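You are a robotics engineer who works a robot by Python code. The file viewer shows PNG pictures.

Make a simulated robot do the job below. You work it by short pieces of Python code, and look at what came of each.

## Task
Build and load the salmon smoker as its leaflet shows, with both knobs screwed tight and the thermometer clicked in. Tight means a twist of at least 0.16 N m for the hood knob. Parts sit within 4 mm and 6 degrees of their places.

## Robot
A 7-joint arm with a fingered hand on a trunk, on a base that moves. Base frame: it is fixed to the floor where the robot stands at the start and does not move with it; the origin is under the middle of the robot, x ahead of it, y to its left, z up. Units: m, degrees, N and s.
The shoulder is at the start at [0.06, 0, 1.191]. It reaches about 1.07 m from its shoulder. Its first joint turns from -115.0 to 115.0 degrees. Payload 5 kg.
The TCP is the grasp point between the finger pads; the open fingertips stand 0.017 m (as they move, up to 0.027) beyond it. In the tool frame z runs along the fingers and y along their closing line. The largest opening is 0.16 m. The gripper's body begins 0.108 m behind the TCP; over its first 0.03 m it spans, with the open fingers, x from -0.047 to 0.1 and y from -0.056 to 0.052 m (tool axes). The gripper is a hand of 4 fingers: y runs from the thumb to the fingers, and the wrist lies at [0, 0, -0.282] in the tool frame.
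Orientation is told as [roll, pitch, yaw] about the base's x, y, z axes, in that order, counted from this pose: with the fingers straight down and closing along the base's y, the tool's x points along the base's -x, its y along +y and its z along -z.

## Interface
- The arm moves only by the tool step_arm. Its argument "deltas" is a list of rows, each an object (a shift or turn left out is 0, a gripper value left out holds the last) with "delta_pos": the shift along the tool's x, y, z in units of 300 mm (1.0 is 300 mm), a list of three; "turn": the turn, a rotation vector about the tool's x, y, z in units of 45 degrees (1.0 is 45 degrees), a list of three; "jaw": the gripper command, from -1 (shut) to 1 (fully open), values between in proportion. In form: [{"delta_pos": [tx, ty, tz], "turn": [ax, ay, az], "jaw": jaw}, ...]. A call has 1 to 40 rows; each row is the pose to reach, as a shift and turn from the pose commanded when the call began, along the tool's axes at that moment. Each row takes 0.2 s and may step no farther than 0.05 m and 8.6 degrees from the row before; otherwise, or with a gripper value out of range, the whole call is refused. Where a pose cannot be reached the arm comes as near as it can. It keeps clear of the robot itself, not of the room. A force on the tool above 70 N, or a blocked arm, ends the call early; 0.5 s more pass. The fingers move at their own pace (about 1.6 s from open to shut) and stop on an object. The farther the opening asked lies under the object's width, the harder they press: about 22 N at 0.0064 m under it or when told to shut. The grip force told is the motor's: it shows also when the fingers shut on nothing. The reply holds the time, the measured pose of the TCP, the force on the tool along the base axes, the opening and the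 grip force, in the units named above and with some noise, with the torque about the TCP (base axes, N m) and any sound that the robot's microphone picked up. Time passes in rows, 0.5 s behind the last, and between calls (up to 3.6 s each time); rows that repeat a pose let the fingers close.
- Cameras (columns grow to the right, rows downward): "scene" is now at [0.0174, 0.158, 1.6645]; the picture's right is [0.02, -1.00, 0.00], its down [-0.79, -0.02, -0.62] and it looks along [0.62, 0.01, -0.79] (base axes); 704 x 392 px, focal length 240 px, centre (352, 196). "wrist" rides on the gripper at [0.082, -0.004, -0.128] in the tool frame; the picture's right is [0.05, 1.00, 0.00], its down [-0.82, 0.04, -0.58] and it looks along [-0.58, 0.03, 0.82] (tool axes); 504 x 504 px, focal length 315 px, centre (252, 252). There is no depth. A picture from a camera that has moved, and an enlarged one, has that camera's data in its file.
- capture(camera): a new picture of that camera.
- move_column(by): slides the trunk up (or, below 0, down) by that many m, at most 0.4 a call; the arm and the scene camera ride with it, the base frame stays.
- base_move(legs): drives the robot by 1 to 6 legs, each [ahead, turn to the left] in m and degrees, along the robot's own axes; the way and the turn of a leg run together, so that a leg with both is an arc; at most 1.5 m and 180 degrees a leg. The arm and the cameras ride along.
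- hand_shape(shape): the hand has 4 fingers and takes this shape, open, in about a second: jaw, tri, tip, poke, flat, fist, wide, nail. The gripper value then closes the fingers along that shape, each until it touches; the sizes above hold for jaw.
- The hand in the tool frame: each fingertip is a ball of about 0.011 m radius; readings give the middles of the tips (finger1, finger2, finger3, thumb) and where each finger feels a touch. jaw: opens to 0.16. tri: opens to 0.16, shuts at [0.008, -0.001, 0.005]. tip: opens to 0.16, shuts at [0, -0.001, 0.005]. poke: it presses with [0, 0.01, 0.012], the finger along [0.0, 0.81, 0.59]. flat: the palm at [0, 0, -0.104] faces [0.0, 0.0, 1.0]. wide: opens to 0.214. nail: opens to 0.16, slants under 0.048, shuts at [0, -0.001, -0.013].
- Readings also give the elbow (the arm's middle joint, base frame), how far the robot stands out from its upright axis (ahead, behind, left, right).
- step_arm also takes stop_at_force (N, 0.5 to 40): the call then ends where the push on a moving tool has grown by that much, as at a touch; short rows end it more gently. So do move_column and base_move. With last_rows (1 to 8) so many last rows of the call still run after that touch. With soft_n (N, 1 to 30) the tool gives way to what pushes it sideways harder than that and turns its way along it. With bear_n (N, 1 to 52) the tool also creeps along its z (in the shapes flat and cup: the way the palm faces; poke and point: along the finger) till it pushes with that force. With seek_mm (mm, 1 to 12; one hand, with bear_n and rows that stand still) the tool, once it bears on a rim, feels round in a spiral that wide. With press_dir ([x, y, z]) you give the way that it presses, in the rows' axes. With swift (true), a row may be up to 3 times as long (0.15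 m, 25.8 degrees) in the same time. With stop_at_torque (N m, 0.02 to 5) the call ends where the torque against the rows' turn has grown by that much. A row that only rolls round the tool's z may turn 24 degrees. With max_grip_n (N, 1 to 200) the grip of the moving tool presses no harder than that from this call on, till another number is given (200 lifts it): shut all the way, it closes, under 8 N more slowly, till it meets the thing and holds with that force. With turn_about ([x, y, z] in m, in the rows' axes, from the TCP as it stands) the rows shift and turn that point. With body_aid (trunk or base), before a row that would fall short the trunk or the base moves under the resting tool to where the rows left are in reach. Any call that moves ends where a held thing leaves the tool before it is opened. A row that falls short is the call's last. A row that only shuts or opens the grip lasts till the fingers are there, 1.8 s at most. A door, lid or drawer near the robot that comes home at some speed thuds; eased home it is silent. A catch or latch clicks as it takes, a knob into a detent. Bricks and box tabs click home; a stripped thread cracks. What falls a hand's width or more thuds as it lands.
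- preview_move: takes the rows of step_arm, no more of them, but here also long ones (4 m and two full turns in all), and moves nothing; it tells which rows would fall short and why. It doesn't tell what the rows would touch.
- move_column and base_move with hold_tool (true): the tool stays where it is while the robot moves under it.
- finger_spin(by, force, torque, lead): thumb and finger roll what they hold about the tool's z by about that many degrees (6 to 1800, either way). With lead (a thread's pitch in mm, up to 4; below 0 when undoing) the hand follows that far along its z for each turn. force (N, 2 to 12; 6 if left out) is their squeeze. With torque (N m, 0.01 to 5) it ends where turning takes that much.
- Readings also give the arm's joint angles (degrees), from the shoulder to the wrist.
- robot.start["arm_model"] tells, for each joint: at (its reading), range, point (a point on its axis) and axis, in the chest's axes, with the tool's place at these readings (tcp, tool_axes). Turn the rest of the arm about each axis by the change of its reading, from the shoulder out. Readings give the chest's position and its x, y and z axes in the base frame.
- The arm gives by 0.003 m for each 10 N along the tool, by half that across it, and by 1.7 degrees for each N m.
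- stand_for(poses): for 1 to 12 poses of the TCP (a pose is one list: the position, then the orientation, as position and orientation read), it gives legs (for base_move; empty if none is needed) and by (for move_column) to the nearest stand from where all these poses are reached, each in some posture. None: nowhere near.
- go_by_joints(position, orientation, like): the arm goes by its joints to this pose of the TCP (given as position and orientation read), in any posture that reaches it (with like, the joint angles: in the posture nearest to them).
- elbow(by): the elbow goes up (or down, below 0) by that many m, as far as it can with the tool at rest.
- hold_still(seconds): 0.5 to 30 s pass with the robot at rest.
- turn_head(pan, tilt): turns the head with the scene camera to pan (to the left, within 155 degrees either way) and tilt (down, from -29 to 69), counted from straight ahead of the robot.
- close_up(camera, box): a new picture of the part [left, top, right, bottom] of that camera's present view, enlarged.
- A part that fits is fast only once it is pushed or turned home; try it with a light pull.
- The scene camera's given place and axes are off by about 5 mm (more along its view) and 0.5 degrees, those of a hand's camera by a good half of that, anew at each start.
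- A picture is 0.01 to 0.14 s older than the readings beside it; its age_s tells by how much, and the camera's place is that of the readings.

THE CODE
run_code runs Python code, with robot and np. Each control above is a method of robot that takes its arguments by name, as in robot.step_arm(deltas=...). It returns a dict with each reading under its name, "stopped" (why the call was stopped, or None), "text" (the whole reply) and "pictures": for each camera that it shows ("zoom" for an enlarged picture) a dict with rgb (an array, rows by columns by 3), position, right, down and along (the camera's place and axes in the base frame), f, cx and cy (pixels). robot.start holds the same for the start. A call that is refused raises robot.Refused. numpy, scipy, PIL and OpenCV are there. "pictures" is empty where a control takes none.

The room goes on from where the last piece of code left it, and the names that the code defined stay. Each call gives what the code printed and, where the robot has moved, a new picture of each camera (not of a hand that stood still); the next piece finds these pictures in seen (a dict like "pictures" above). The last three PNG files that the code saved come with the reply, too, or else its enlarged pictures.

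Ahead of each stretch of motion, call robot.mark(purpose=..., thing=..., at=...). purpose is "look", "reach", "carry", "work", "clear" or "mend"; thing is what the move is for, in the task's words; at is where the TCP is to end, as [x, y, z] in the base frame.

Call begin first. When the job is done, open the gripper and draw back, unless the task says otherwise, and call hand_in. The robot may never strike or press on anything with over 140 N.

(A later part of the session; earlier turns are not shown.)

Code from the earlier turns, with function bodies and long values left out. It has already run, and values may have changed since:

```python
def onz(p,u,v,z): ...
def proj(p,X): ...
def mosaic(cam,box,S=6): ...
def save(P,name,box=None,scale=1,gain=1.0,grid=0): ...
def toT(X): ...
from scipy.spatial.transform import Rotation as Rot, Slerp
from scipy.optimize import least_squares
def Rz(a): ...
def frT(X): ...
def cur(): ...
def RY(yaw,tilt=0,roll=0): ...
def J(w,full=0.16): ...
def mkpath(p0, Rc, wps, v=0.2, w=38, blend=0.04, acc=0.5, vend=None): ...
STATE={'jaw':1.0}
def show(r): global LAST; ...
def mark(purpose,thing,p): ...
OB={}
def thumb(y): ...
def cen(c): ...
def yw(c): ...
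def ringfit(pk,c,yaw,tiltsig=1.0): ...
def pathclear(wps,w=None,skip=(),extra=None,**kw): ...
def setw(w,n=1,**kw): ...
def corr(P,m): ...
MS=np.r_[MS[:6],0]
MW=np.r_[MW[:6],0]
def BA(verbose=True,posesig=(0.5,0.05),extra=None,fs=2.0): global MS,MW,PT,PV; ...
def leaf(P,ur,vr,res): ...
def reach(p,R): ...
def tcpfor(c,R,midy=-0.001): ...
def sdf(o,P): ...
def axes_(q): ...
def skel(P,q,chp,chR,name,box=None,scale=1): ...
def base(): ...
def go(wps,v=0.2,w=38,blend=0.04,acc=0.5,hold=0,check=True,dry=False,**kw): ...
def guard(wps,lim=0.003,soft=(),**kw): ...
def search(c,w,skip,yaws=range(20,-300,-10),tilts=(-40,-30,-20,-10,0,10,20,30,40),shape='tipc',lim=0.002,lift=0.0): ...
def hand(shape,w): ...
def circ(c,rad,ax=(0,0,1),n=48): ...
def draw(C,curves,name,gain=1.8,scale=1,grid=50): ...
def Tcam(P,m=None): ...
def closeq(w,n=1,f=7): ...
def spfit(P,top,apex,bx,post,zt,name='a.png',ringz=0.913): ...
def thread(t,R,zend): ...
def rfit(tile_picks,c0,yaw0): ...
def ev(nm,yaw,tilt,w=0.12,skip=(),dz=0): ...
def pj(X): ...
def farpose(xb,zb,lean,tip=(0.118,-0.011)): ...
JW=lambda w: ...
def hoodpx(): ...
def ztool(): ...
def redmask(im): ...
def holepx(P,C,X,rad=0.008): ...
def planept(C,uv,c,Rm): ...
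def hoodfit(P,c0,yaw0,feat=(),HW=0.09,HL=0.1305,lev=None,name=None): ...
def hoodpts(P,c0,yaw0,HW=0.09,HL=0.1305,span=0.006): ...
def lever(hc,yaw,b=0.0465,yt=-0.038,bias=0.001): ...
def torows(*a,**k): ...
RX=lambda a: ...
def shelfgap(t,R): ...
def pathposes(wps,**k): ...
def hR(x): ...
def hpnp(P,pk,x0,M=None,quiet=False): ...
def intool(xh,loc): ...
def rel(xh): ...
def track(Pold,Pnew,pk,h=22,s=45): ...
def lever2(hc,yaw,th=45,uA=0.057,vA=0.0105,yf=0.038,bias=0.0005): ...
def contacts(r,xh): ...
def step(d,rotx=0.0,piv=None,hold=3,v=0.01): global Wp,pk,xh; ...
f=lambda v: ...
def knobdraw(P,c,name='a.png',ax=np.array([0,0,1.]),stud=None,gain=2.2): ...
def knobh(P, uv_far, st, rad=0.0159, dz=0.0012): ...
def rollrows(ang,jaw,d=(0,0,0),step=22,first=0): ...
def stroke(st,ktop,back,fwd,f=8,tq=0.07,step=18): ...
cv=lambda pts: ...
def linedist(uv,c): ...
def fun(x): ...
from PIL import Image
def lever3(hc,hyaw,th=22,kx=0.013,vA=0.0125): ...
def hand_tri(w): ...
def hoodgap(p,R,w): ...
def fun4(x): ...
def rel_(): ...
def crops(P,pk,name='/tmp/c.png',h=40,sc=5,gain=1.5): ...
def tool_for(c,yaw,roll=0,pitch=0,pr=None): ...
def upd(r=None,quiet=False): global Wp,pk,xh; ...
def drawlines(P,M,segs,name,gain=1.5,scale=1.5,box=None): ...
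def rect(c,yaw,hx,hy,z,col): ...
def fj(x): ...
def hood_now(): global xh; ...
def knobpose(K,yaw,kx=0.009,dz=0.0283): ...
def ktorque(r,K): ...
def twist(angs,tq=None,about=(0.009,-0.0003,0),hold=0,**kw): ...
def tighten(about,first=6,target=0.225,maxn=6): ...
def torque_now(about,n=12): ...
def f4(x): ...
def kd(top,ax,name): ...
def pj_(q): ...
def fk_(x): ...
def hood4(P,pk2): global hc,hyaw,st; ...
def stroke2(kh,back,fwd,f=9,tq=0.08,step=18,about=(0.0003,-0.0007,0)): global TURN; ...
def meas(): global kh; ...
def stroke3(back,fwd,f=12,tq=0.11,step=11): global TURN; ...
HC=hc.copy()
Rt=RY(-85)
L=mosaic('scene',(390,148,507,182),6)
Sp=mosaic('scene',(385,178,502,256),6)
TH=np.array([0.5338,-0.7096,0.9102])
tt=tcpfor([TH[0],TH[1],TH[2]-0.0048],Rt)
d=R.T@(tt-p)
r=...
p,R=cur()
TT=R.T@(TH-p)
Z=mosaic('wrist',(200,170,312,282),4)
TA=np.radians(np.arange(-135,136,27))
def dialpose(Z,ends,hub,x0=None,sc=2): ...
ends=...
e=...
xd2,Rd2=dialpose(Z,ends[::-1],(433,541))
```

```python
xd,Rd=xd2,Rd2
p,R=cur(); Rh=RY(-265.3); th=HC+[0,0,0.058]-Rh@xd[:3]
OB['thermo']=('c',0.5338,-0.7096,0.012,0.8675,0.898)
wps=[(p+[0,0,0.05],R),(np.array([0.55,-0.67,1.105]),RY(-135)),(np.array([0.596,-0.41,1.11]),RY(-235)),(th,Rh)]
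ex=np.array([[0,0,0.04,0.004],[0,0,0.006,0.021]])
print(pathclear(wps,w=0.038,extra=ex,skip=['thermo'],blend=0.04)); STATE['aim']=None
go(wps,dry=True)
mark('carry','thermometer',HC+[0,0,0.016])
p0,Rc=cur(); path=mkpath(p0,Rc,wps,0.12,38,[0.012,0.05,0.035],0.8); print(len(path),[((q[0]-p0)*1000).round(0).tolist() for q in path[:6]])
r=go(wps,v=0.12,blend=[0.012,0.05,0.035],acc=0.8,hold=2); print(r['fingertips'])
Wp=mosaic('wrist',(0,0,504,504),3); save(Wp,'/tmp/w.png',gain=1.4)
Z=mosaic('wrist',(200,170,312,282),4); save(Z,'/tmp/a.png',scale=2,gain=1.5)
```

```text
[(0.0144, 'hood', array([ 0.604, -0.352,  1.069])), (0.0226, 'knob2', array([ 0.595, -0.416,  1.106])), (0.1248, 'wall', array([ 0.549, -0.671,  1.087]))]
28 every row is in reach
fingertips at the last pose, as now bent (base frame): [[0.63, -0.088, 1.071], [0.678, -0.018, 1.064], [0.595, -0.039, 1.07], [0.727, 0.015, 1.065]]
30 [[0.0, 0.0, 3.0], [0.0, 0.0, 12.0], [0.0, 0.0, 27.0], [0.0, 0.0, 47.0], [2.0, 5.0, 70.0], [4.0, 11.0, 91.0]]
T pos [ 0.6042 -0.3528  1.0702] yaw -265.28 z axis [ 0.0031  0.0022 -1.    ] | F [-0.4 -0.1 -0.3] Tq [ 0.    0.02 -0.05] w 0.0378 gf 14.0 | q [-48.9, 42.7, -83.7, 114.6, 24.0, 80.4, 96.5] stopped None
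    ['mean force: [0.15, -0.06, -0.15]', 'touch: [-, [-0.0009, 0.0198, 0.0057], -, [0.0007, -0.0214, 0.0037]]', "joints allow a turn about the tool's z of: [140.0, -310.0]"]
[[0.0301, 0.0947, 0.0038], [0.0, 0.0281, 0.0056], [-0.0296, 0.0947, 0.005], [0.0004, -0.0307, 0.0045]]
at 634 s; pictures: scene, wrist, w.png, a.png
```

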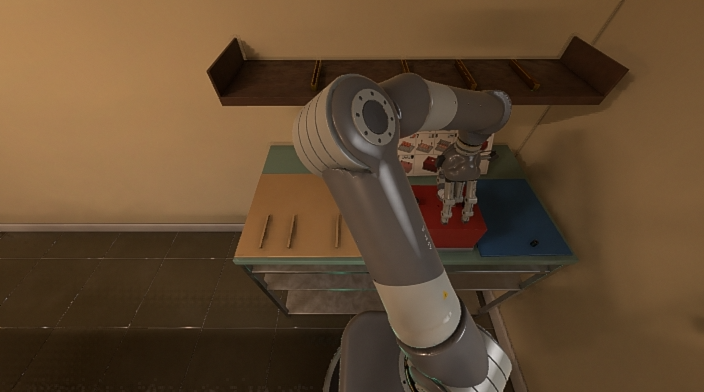

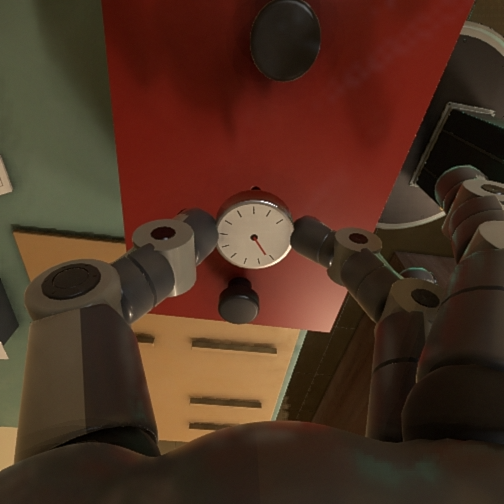

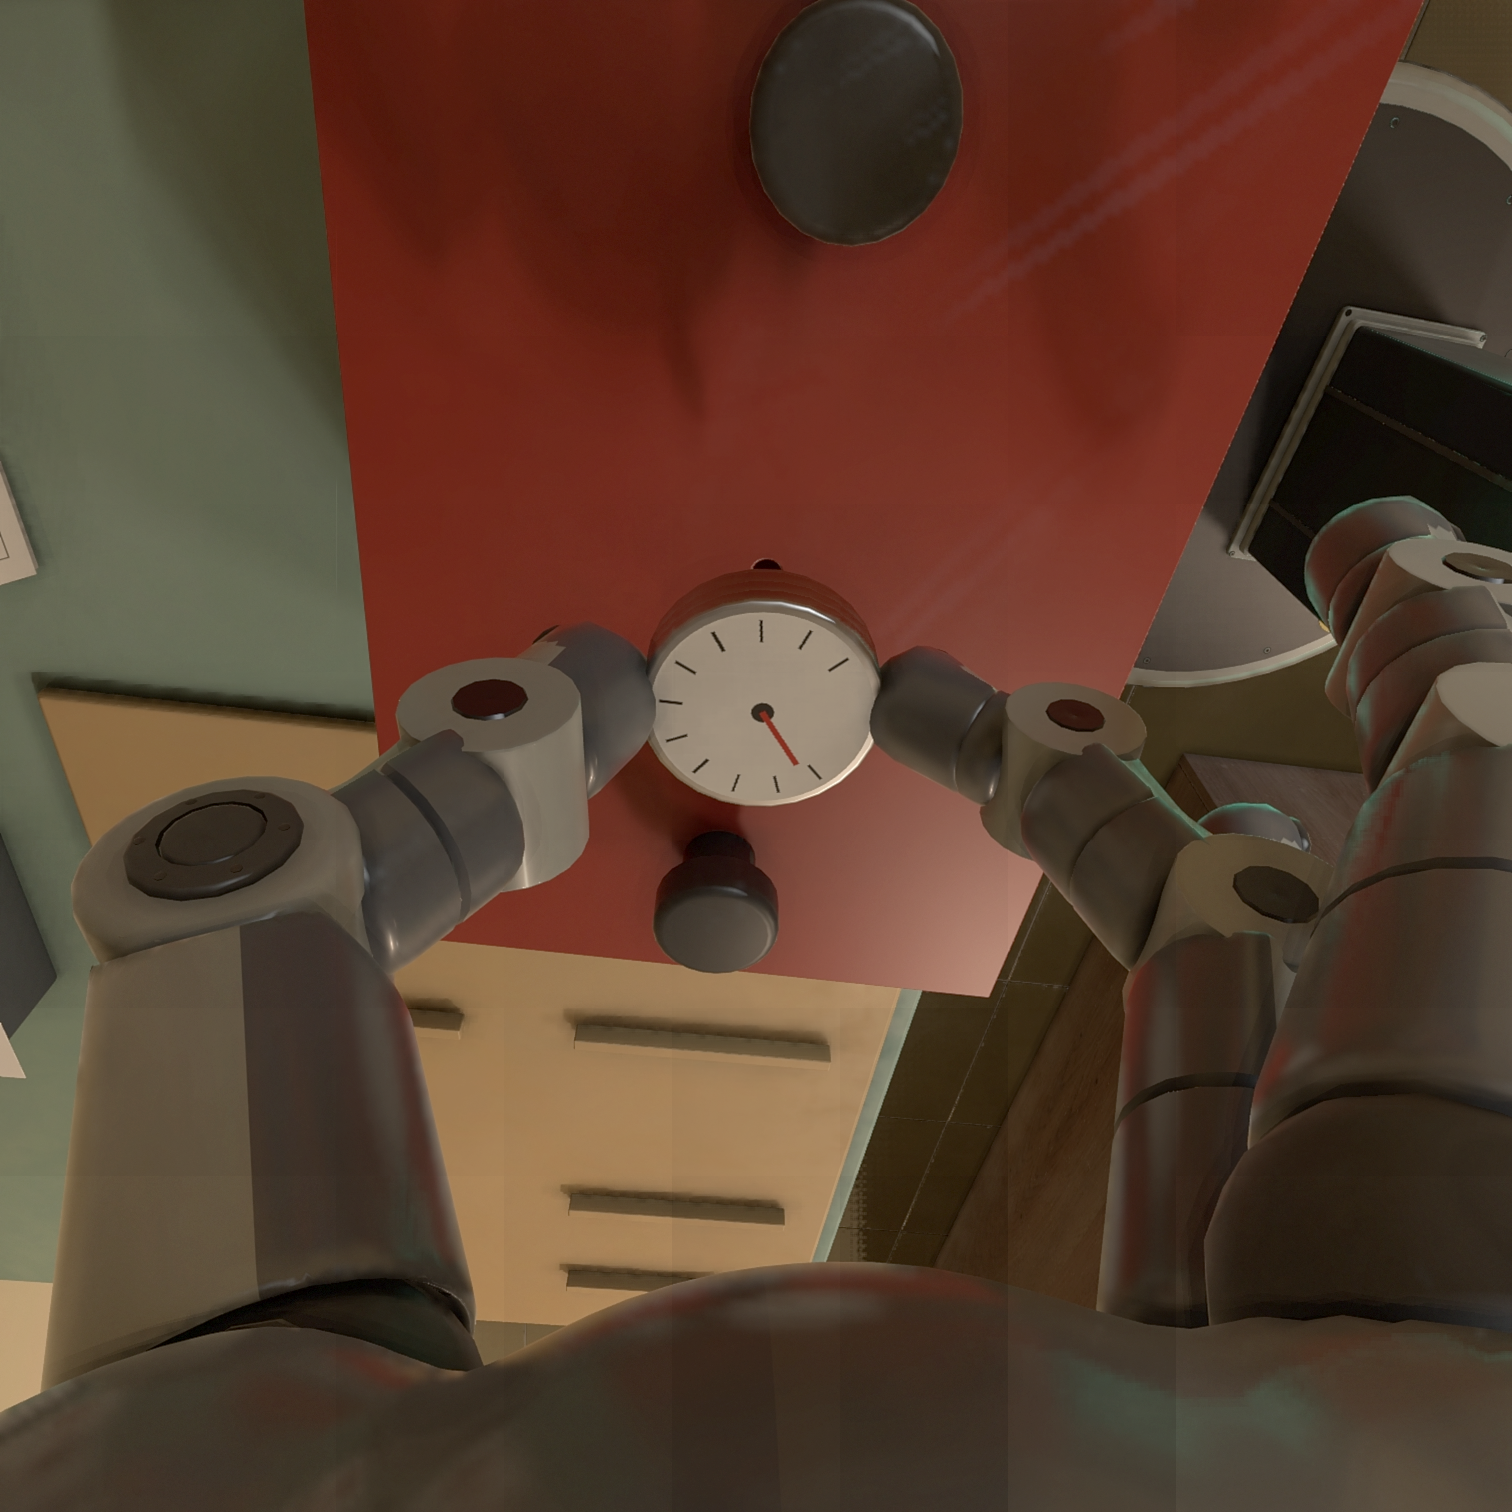

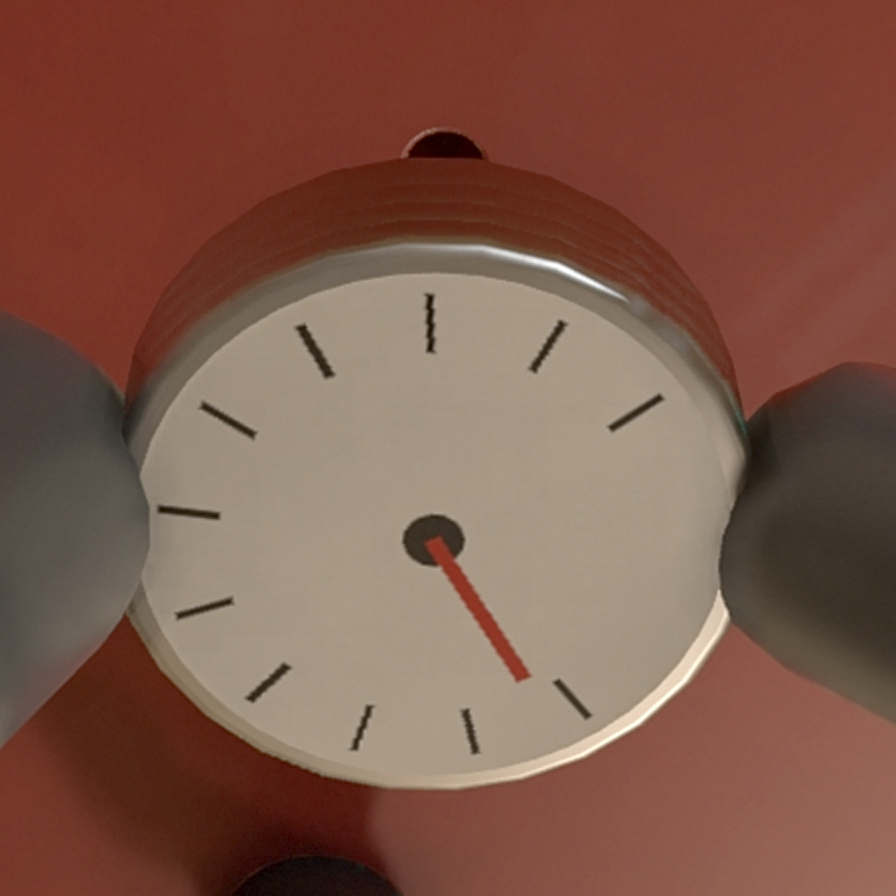

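```python
CW=corr(Wp,MW); CZ=corr(Z,MW)
def fe(x):
    L=lambda uv: Rz(-x[3])@(toT(onz(CW,*uv,x[2]))-x[:3])
    h=toT(onz(CZ,444/2,128/2,x[2]))
    return np.array([L((989,997))[0]+0.09,(L((989,997))[1]-0.1305)*0.5,L((1422,0))[0]+0.09,L((1136,668))[0]+0.09,L((304,0))[0]-0.09,L((378,755))[0]-0.09,(L((442,941))[1]-0.1305)*0.5,np.linalg.norm((h-x[:3])[:2])-0.0041])*1000
s=least_squares(fe,np.r_[HC,-1.0],x_scale=[1e-3]*3+[1]); print(s.x.round(4),s.fun.round(2))
hc=s.x[:3].copy()
h=toT(onz(CZ,444/2,128/2,hc[2])); p,R=cur(); H=h-0.0041*R[:,0]; print('hole',H.round(4))
xd,Rd=dialpose(Z,ends[::-1]+[1,-1],(434,540))
print('stem tip',(p+R@(xd[:3]+0.04*np.array([0,0,1]))).round(4),(p+R@(xd[:3]+0.04*Rd[:,2])).round(4))
S1=mosaic('scene',(415,170,532,235),6); S2=mosaic('scene',(480,210,597,275),6)
Image.fromarray(np.clip(255*(np.vstack([S1['rgb'],S2['rgb']])/255.)**(1/1.5),0,255).astype(np.uint8)).resize((1404,1560),Image.BICUBIC).save('/tmp/s.png')
```

```text
[ 0.6033 -0.3511  1.0105 -0.7998] [ 0.12 -0.21  0.41 -0.71 -0.13  0.37 -0.36 -0.29]
hole [ 0.6038 -0.3508  1.0105]
dial in tool [-0.0006 -0.0007  0.0004] [-84.78   0.49   0.3 ] rms 0.56 axis T [ 0.012 -0.002 -1.   ] 12h dir -0.5 centre T [ 0.6049 -0.3522  1.0699]
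stem tip [ 0.6051 -0.3521  1.0299] [ 0.6054 -0.3522  1.0299]
at 634 s; pictures: s.png
```

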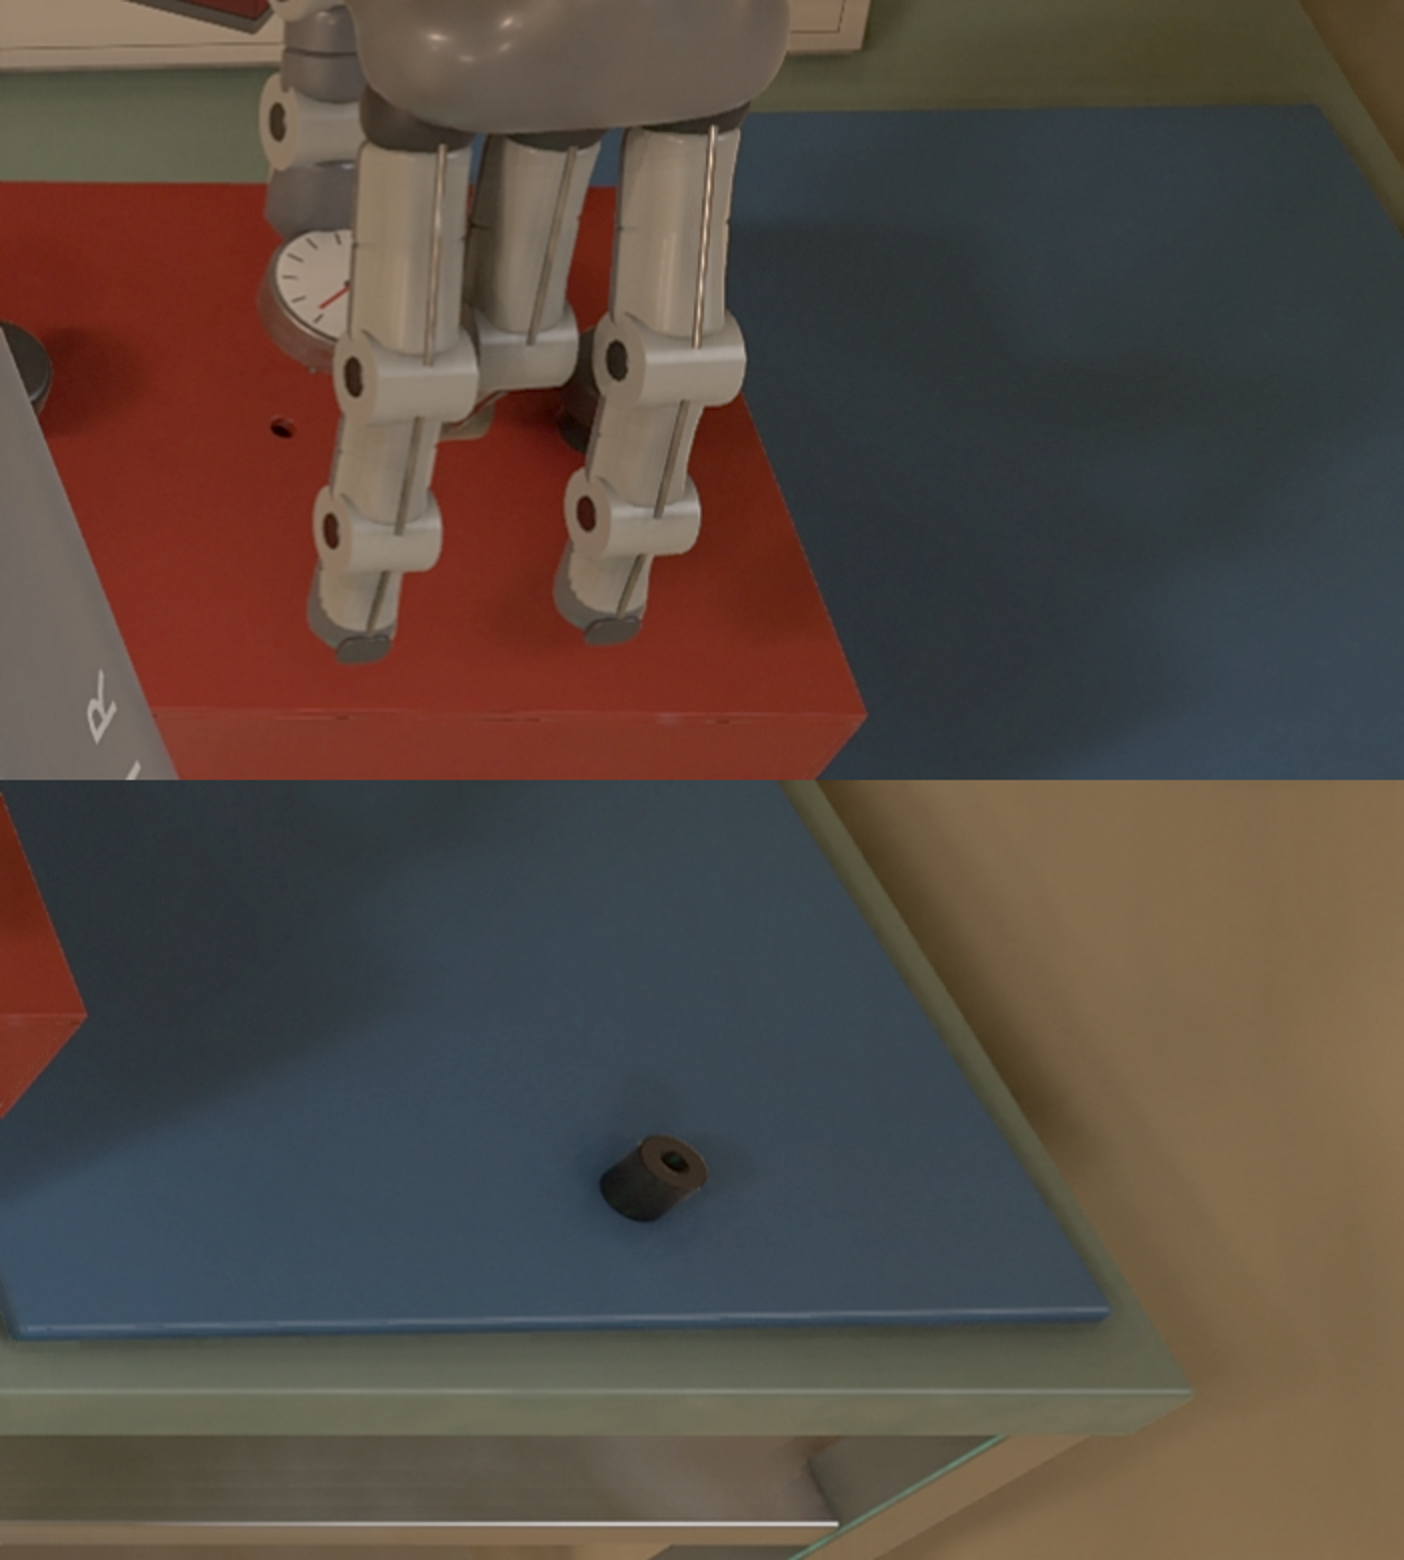

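```python
H=np.array([0.6036,-0.3509,1.0105]); TIP=np.array([-0.0006,-0.0008,0.036])
p,R=cur(); STATE['aim']=None
r=go([(H+[0,0,0.004]-Rh@TIP,Rh)],v=0.04,hold=2)
Wp=mosaic('wrist',(0,0,504,504),3); save(Wp,'/tmp/w.png',gain=1.4)
p,R=cur(); print('tip rel hole',(p+R@TIP-H).round(4))
S1=mosaic('scene',(415,170,532,235),6); save(S1,'/tmp/s.png',box=(80,110,260,270),scale=6,gain=1.5)
```

```text
T pos [ 0.6047 -0.3523  1.0501] yaw -265.83 z axis [-0.0068  0.0023 -1.    ] | F [-0.6 -0.6 -0.8] Tq [ 0.   -0.01 -0.01] w 0.0378 gf 14.1 | q [-47.8, 44.4, -81.7, 115.6, 26.5, 78.8, 96.5] stopped None
    ['mean force: [0.38, -0.18, -0.12]', 'touch: [-, [-0.0007, 0.0199, 0.0065], -, [0.0011, -0.021, 0.0046]]', "joints allow a turn about the tool's z of: [140.0, -310.0]"]
tip rel hole [ 0.0016 -0.0007  0.0036]
at 635 s; pictures: scene, wrist, w.png, s.png
```

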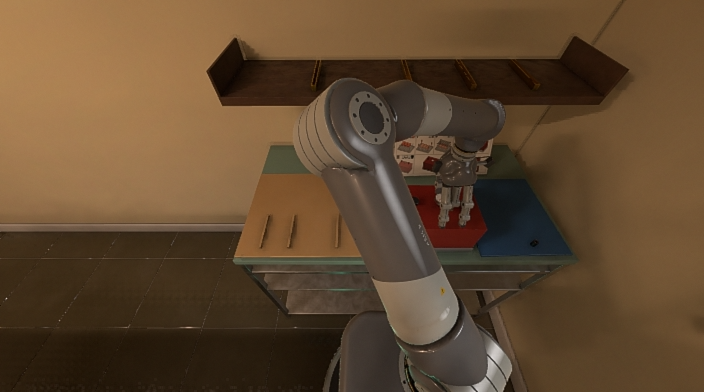

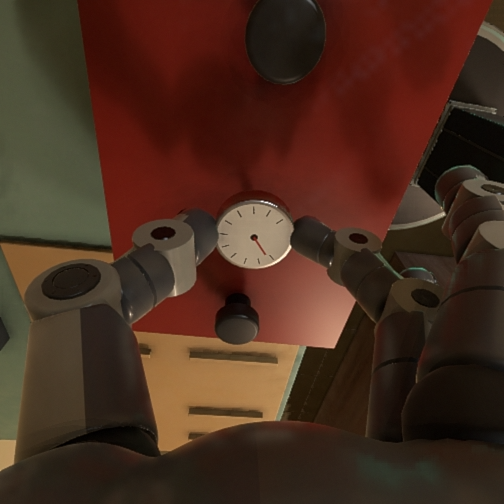

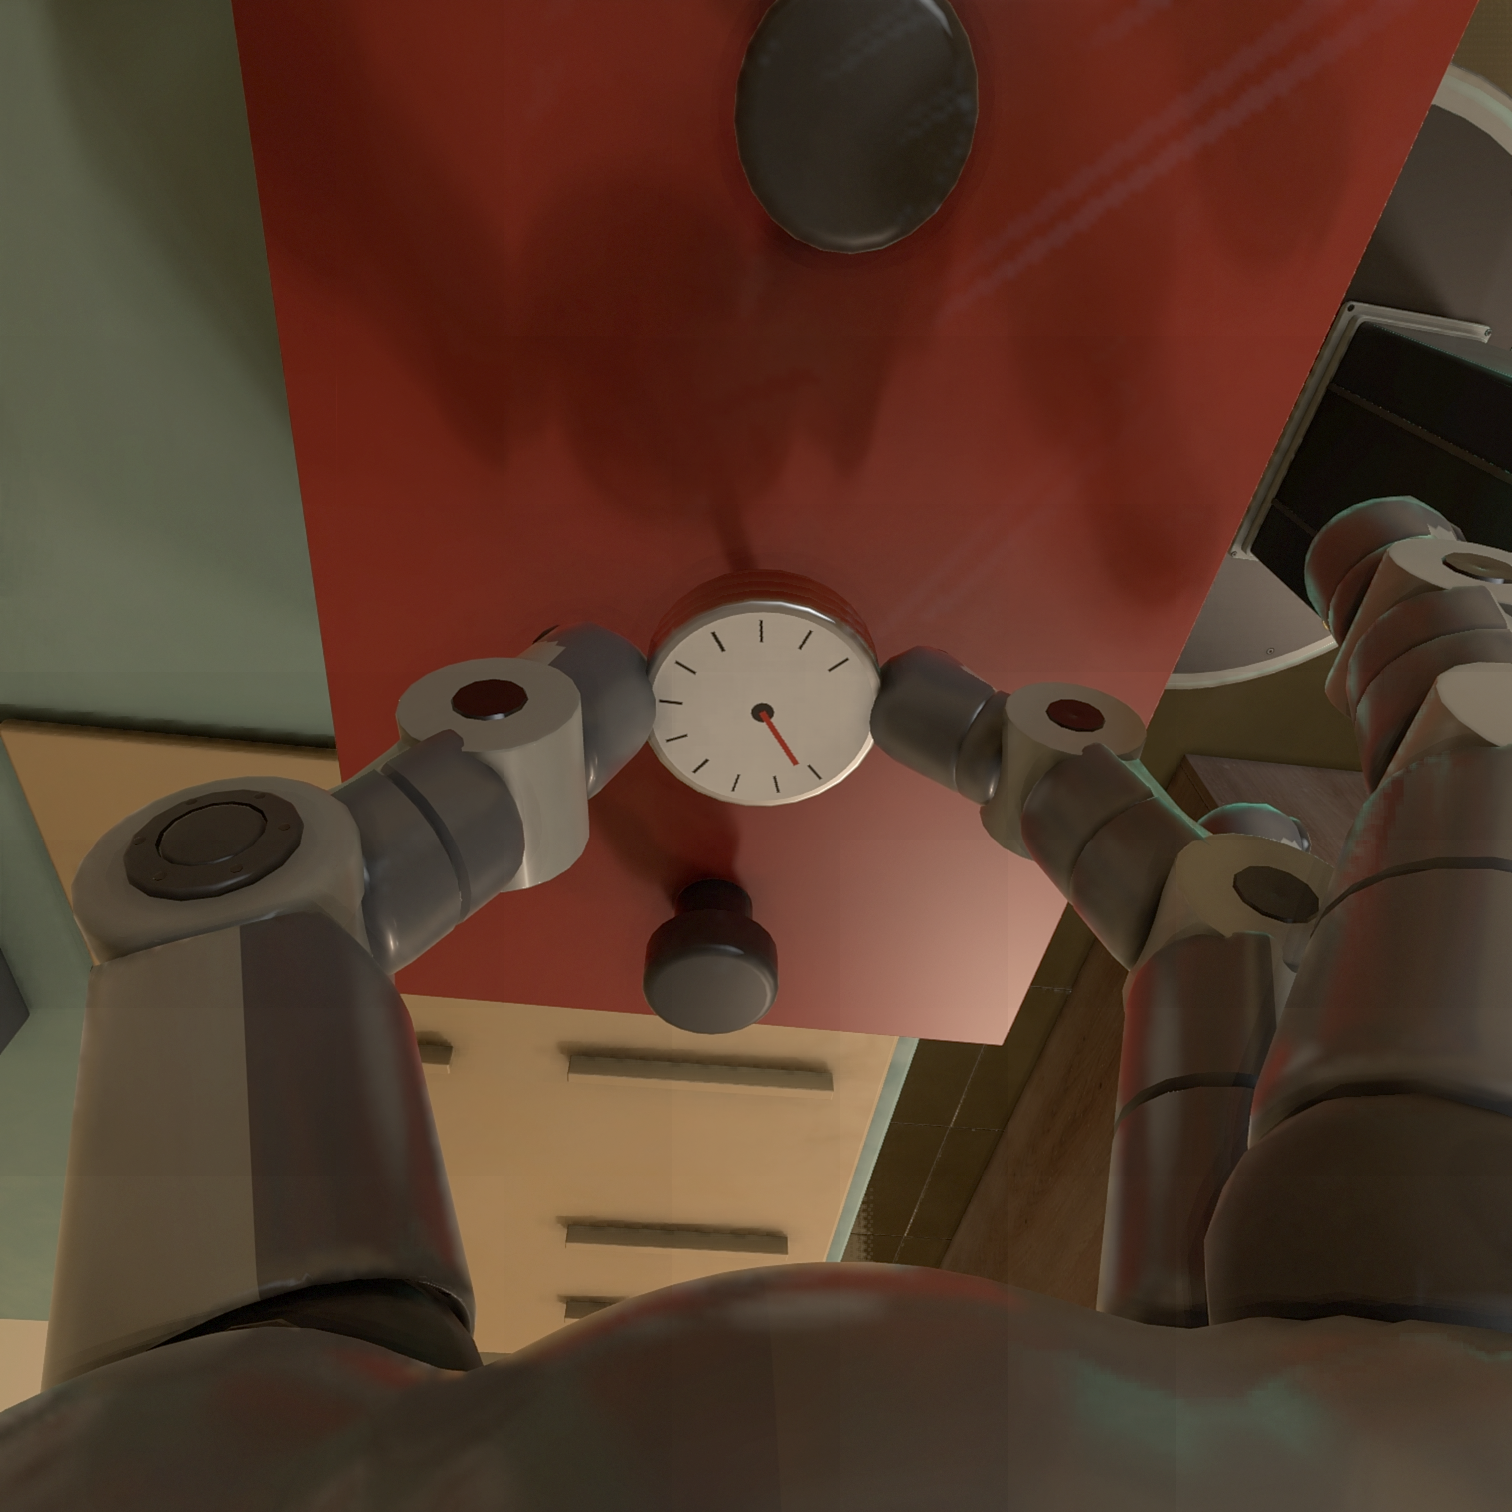

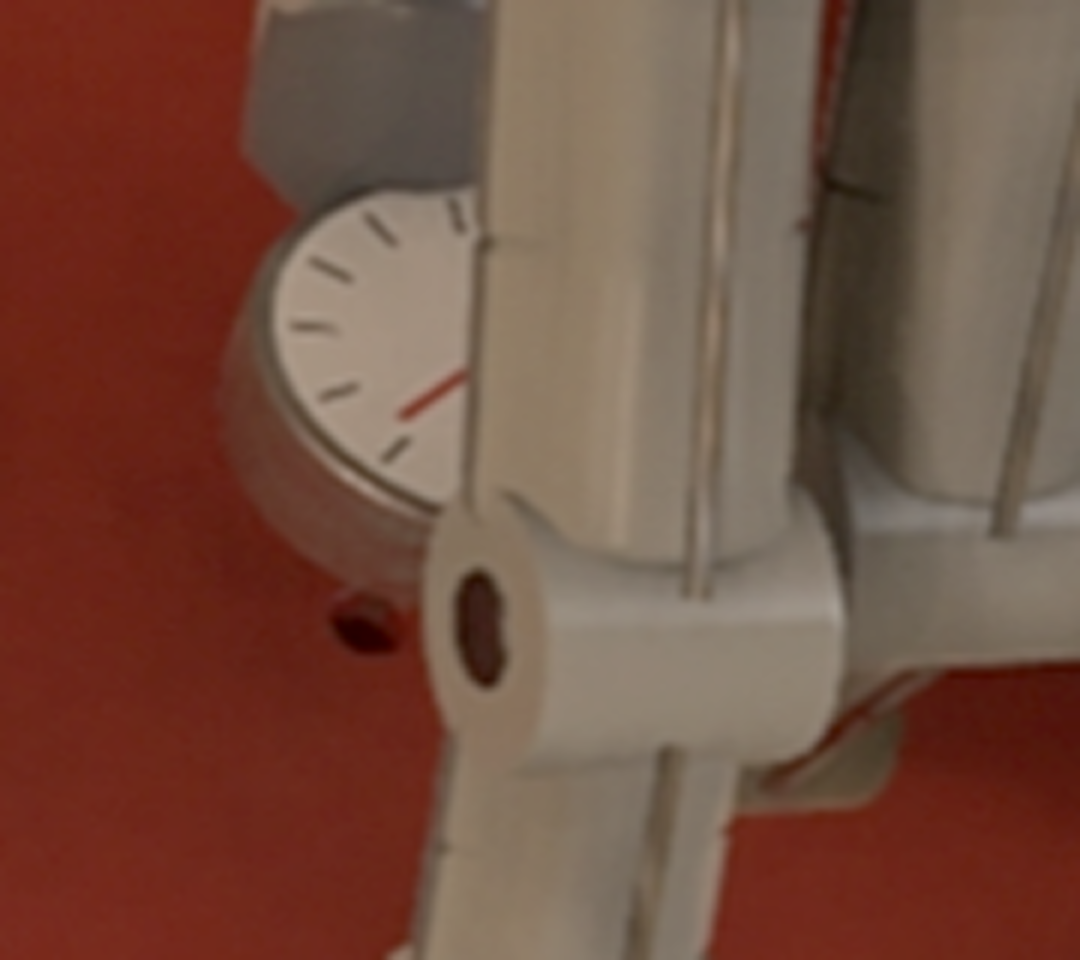

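```python
def edgefit(P,FL,fr,bk,lf,x0):
    C=corr(P,MW)
    def fe(x):
        L=lambda uv: Rz(-x[3])@(toT(onz(C,*uv,x[2]))-x[:3])
        return np.array([L(FL)[0]+0.09,L(FL)[1]-0.1305]+[L(u)[0]+0.09 for u in fr]+[L(u)[0]-0.09 for u in bk]+[L(u)[1]-0.1305 for u in lf])*1000
    s=least_squares(fe,x0,x_scale=[1e-3]*3+[1]); print(s.x.round(4),s.fun.round(2)); return s.x
x1=edgefit(Wp,(1002,1045),[(1478,0),(1153,722)],[(232,0),(341,780)],[(403,993)],np.r_[H,-0.8])
p,R=cur(); print('tip rel hole',(p+R@TIP-x1[:3]).round(4))
crops(Wp,{'FL':(1002,1045),'f1':(1478,0.4),'f2':(1153,722),'b1':(232,0.4),'b2':(341,780),'l':(403,993)},h=20,sc=6)
```

```text
[ 0.6049 -0.3528  1.0108 -0.9915] [ 0.05  0.33  0.54 -0.58 -0.04  0.03 -0.33]
tip rel hole [0.0003 0.0012 0.0033]
at 635 s; pictures: c.png
```

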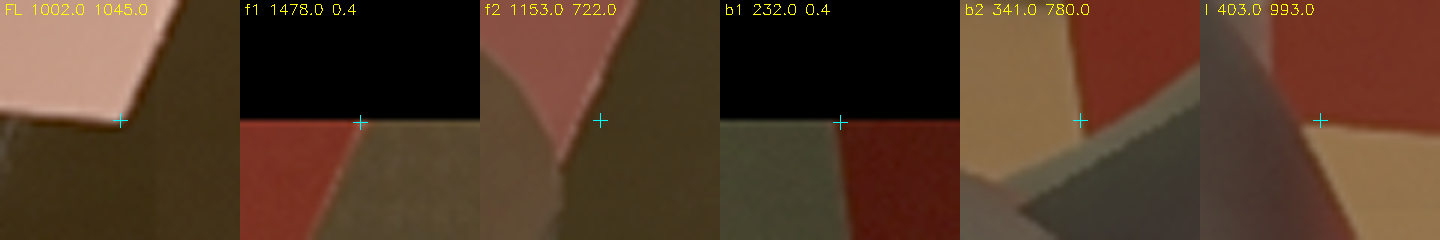

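```python
x1=edgefit(Wp,(1002.5,1046),[(1477.5,0.4),(1149,722)],[(231.3,0.4),(341.3,780)],[(403,994)],x1)
p,R=cur(); e=p+R@TIP-x1[:3]-[0.0002,0.0002,0]; print('tip rel hole',e.round(4))
H1=x1[:3].copy(); STATE['aim']=None
pa=p-[e[0],e[1],0.001]
r=go([(pa,R),(np.r_[pa[:2],H1[2]+0.0165],R)],v=0.012,acc=0.2,blend=0.0005,hold=1,stop_at_force=3.0)
p,R=cur(); print('dial top above hood',(p+R@xd[:3]-H1).round(4),r['fingertips']); print(r['text'][-300:])
Z=mosaic('wrist',(200,170,312,282),4); save(Z,'/tmp/a.png',scale=2,gain=1.5)
```

```text
[ 0.605  -0.3521  1.0106 -0.9417] [-0.35  0.41  0.26  0.09 -0.01  0.01 -0.41]
tip rel hole [-0.      0.0003  0.0035]
T pos [ 0.6047 -0.3529  1.0396] yaw -265.79 z axis [-0.0047  0.0043 -1.    ] | F [-0.4  0.5 -2.9] Tq [0.03 0.04 0.04] w 0.0375 gf 14.0 | q [-47.0, 45.1, -80.6, 116.1, 28.1, 77.7, 96.0] stopped stopped in row 7: the force on the tool changed by as much as was asked; the commanded pose now lies on the row's line, as far along as the tool got
    ['touch: [-, [-0.0008, 0.0203, 0.0061], -, [0.0014, -0.0209, 0.0043]]', "joints allow a turn about the tool's z of: [140.0, -320.0]", "stopped in row 7: the force on the tool changed by as much as was asked; the commanded pose now lies on the row's line, as far along as the tool got"]
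dial top above hood [ 0.0004 -0.0002  0.0286] [[0.0301, 0.0947, 0.0038], [0.0002, 0.0274, 0.0064], [-0.0296, 0.0947, 0.005], [0.0004, -0.0307, 0.0045]]
ition: [0.2011, -0.1455, 1.1917]
chest axes: [[0.8795, 0.4759, -0.0002], [-0.4759, 0.8795, -0.0001], [0.0001, 0.0002, 1.0]]
head pan, tilt: [1.1, 52.0]
stopped in row 7: the force on the tool changed by as much as was asked; the commanded pose now lies on the row's line, as far along as the tool got
at 637 s; pictures: scene, wrist, a.png
```

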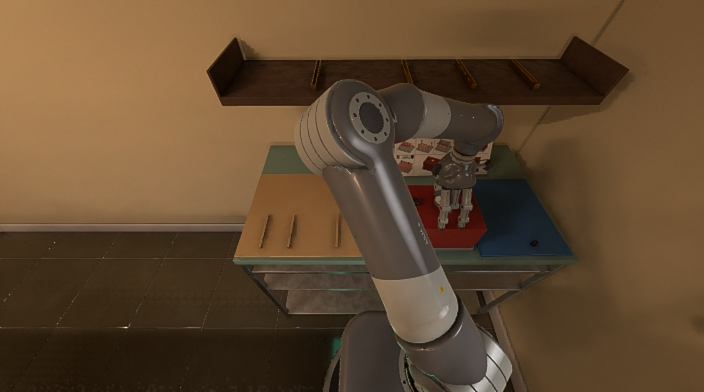

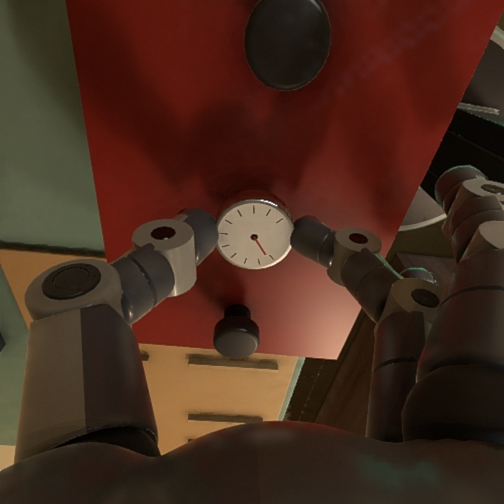

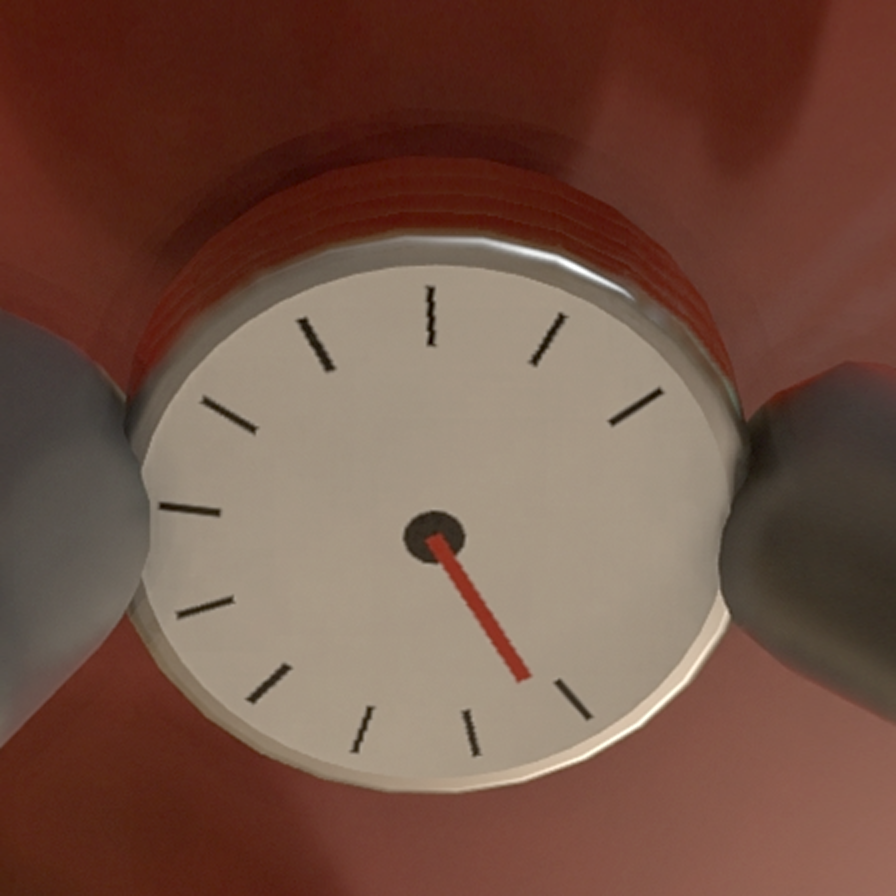

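```python
ends2=np.array([(662,390),(564,315),(430,286),(301,319),(203,399),(160,506),(178,615),(251,701),(356,752),(477,756),(590,718)],float)
xd,Rd=dialpose(Z,ends2[::-1],(434.5,537))
Wp=mosaic('wrist',(0,0,504,504),3)
def edgepts(P,x):
    # red/not-red transitions across the predicted hood edges
    C=corr(P,MW); im=P['rgb'].astype(float); out={'fr':[],'bk':[],'lf':[]}
    from scipy.ndimage import map_coordinates
    for nm,pts,n in (('fr',[(-0.09,y) for y in (-0.07,-0.05,-0.03,0.0,0.09,0.11,0.125)],(-1,0)),('bk',[(0.09,y) for y in (-0.08,-0.06,-0.04,-0.02,0.0,0.02)],(1,0)),('lf',[(xx,0.1305) for xx in (-0.085,-0.07,-0.05,-0.035,0.035,0.05,0.06)],(0,1))):
        for q in pts:
            ts=np.linspace(-0.003,0.003,61); uv=np.array([np.array(proj(C,frT(x[:3]+Rz(x[3])@np.array([q[0]+t*n[0],q[1]+t*n[1],0]))))[:2] for t in ts])
            if uv.min()<2 or uv.max()>1509: continue
            c=np.array([map_coordinates(im[...,k],(uv[:,1]-0.5,uv[:,0]-0.5),order=1) for k in range(3)]).T
            f=c[:,0]/(c[:,1]+1)
            a,b=c[:10].mean(0),c[-10:].mean(0)
            if a[0]/a[1]<1.3 or np.linalg.norm(a-b)<25: continue
            w=(c-a)@(b-a)/((b-a)@(b-a)); i=np.argmax(w>0.5); 
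            if 5<i<56: out[nm].append(uv[i-1]+(uv[i]-uv[i-1])*(0.5-w[i-1])/(w[i]-w[i-1]))
    return out
def edgefit2(P,x0):
    E=edgepts(P,x0); C=corr(P,MW)
    def fe(x):
        L=lambda uv: Rz(-x[3])@(toT(onz(C,*uv,x[2]))-x[:3])
        return np.array([L(u)[0]+0.09 for u in E['fr']]+[L(u)[0]-0.09 for u in E['bk']]+[L(u)[1]-0.1305 for u in E['lf']])*1000
    s=least_squares(fe,x0,x_scale=[1e-3]*3+[1],loss='soft_l1',f_scale=0.3); print('hood',s.x.round(4),[len(v) for v in E.values()],np.abs(s.fun).max().round(2)); return s.x
x1=edgefit2(Wp,x1); p,R=cur()
c=p+R@xd[:3]; a=R@Rd[:,2]; print('top rel hole',(c-x1[:3]).round(4),'axis at hood level',(c+a*(c[2]-x1[2])/-a[2]-x1[:3]).round(4))
S1=mosaic('scene',(415,170,532,235),6); save(S1,'/tmp/s.png',box=(80,110,260,270),scale=6,gain=1.5)
```

```text
dial in tool [-0.0006 -0.0007  0.0008] [-84.69   0.55  -1.83] rms 0.49 axis T [ 0.003  0.037 -0.999] 12h dir -1.1 centre T [ 0.6054 -0.3522  1.0388]
hood [ 0.6053 -0.3516  1.011  -0.8337] [7, 6, 7] 0.23
top rel hole [ 0.0002 -0.0006  0.0278] axis at hood level [0.0002 0.0004 0.    ]
at 637 s; pictures: s.png
```

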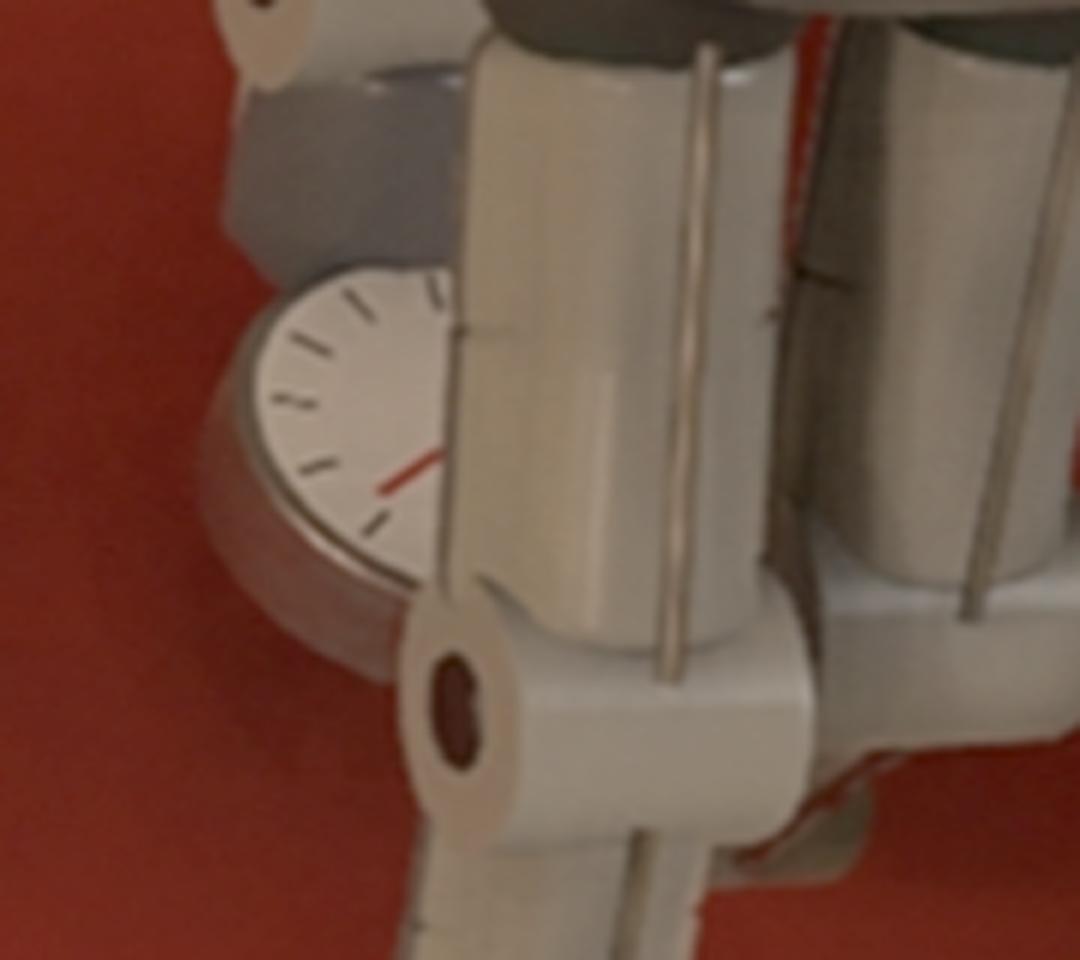

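```python
mark('work','thermometer',x1[:3]+[0,0,0.016])
p,R=cur(); STATE['aim']=None
r=go([(np.array([p[0]-0.0002,p[1]+0.0008,x1[2]+0.0165]),R,J(0.024))],v=0.007,acc=0.3,hold=2,stop_at_force=15,max_grip_n=200)
p,R=cur(); print('tcp above hood',(p-x1[:3]).round(4),r['fingertips']); print(r['text'][-400:])
Z=mosaic('wrist',(200,170,312,282),4); save(Z,'/tmp/a.png',scale=2,gain=1.5)
```

```text
T pos [ 0.6028 -0.3507  1.032 ] yaw -265.87 z axis [-0.0048  0.003  -1.    ] | F [-1.  -0.3  8.3] Tq [-0.03  0.05  0.02] w 0.0367 gf 22.0 | q [-46.7, 45.8, -79.9, 116.5, 29.4, 76.8, 95.9] stopped None
    ['mean force: [0.42, -0.44, 8.66]', 'touch: [-, [-0.0006, 0.0212, 0.0061], -, [0.0006, -0.0199, 0.0048]]', "joints allow a turn about the tool's z of: [140.0, -320.0]"]
tcp above hood [-0.0025  0.0009  0.021 ] [[0.0301, 0.0947, 0.0038], [0.0002, 0.0274, 0.0064], [-0.0296, 0.0947, 0.005], [0.0006, -0.0288, 0.0031]]
9.4, 76.8, 95.9]
elbow: [0.366, 0.1427, 1.4562]
joints allow a turn about the tool's z of: [140.0, -320.0]
trunk travel left (down, up): [-0.801, 0.189]
robot x, y, heading: [0.2007, -0.1433, 28.4]
stands out: [0.592, 0.302, 0.345, 0.345]
chest position: [0.2001, -0.1462, 1.1926]
chest axes: [[0.8795, 0.4759, 0.0004], [-0.4759, 0.8795, -0.0001], [-0.0004, -0.0001, 1.0]]
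head pan, tilt: [1.1, 52.0]
at 640 s; pictures: scene, wrist, a.png
```

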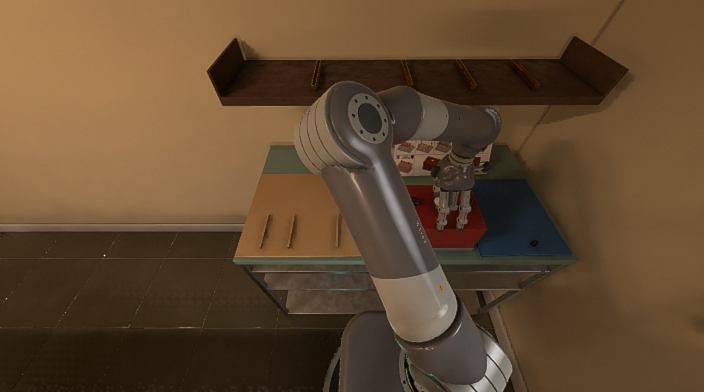

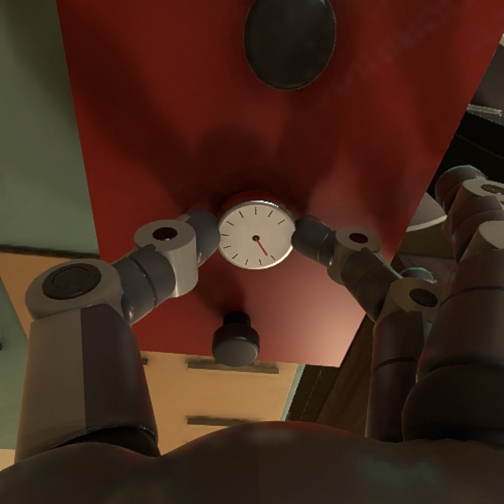

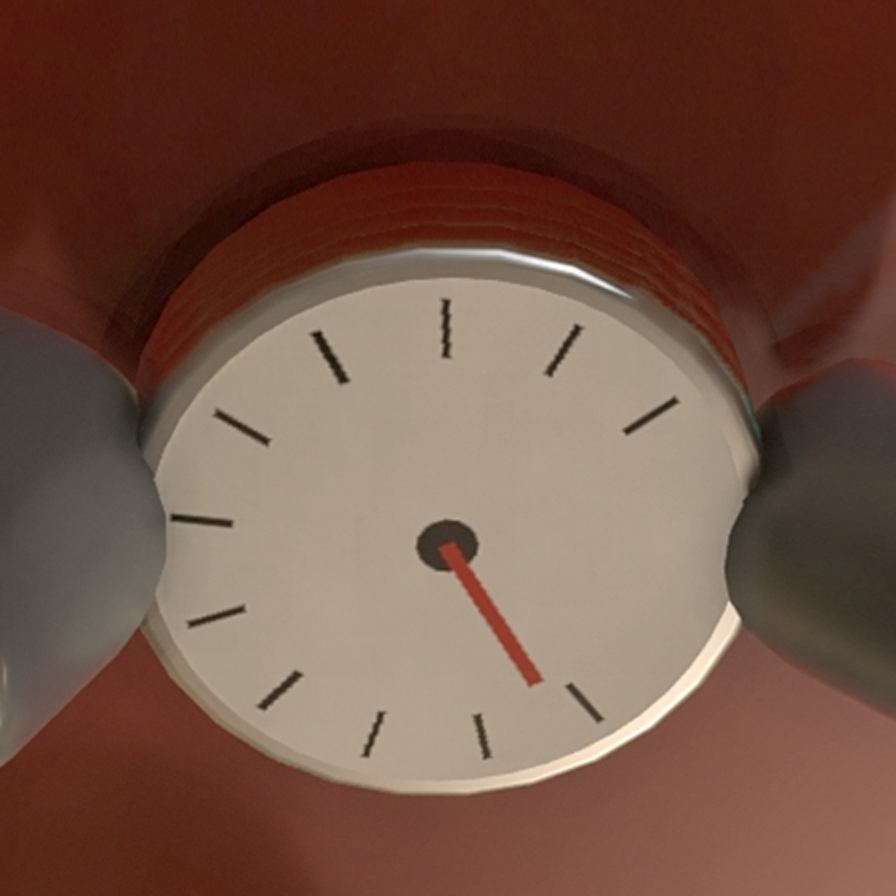

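```python
p,R=cur(); STATE['aim']=None
r=go([(p+[0,0,-0.0065],R)],v=0.005,acc=0.3,hold=2,stop_at_force=8.5)
p,R=cur(); print('tcp above hood',(p-x1[:3]).round(4),r['fingertips'],[k for k in r if k not in ('text','pictures')])
Z=mosaic('wrist',(200,170,312,282),4); save(Z,'/tmp/a.png',scale=2,gain=1.5)
```

```text
T pos [ 0.604  -0.3517  1.0274] yaw -265.87 z axis [-0.0065  0.0019 -1.    ] | F [-0.2 -1.3  2.5] Tq [-0.02  0.06 -0.03] w 0.0372 gf 22.3 | q [-46.5, 46.0, -79.5, 116.6, 29.7, 76.6, 95.8] stopped stopped in row 8: the force on the tool changed by as much as was asked; the commanded pose now lies on the row's line, as far along as the tool got
    ['touch: [-, [0.0005, 0.0212, 0.0055], -, [0.001, -0.0203, 0.0042]]', "joints allow a turn about the tool's z of: [140.0, -320.0]", 'heard: snap', "stopped in row 8: the force on the tool changed by as much as was asked; the commanded pose now lies on the row's line, as far along as the tool got"]
tcp above hood [-0.0013 -0.      0.0164] [[0.0301, 0.0947, 0.0038], [0.0002, 0.0274, 0.0064], [-0.0296, 0.0947, 0.005], [-0.0004, -0.03, 0.0024]] ['stopped', 'clock', 'position', 'orientation', 'contact_force', 'ft_torque', 'grip_width', 'gripper_force', 'shape', 'fingertips', 'touch', 'joint angles', 'elbow', "joints allow a turn about the tool's z of", 'trunk travel left (down, up)', 'robot x, y, heading', 'stands out', 'chest position', 'chest axes', 'head pan, tilt', 'heard', 'stopped in row 8']
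at 642 s; pictures: scene, wrist, a.png
```

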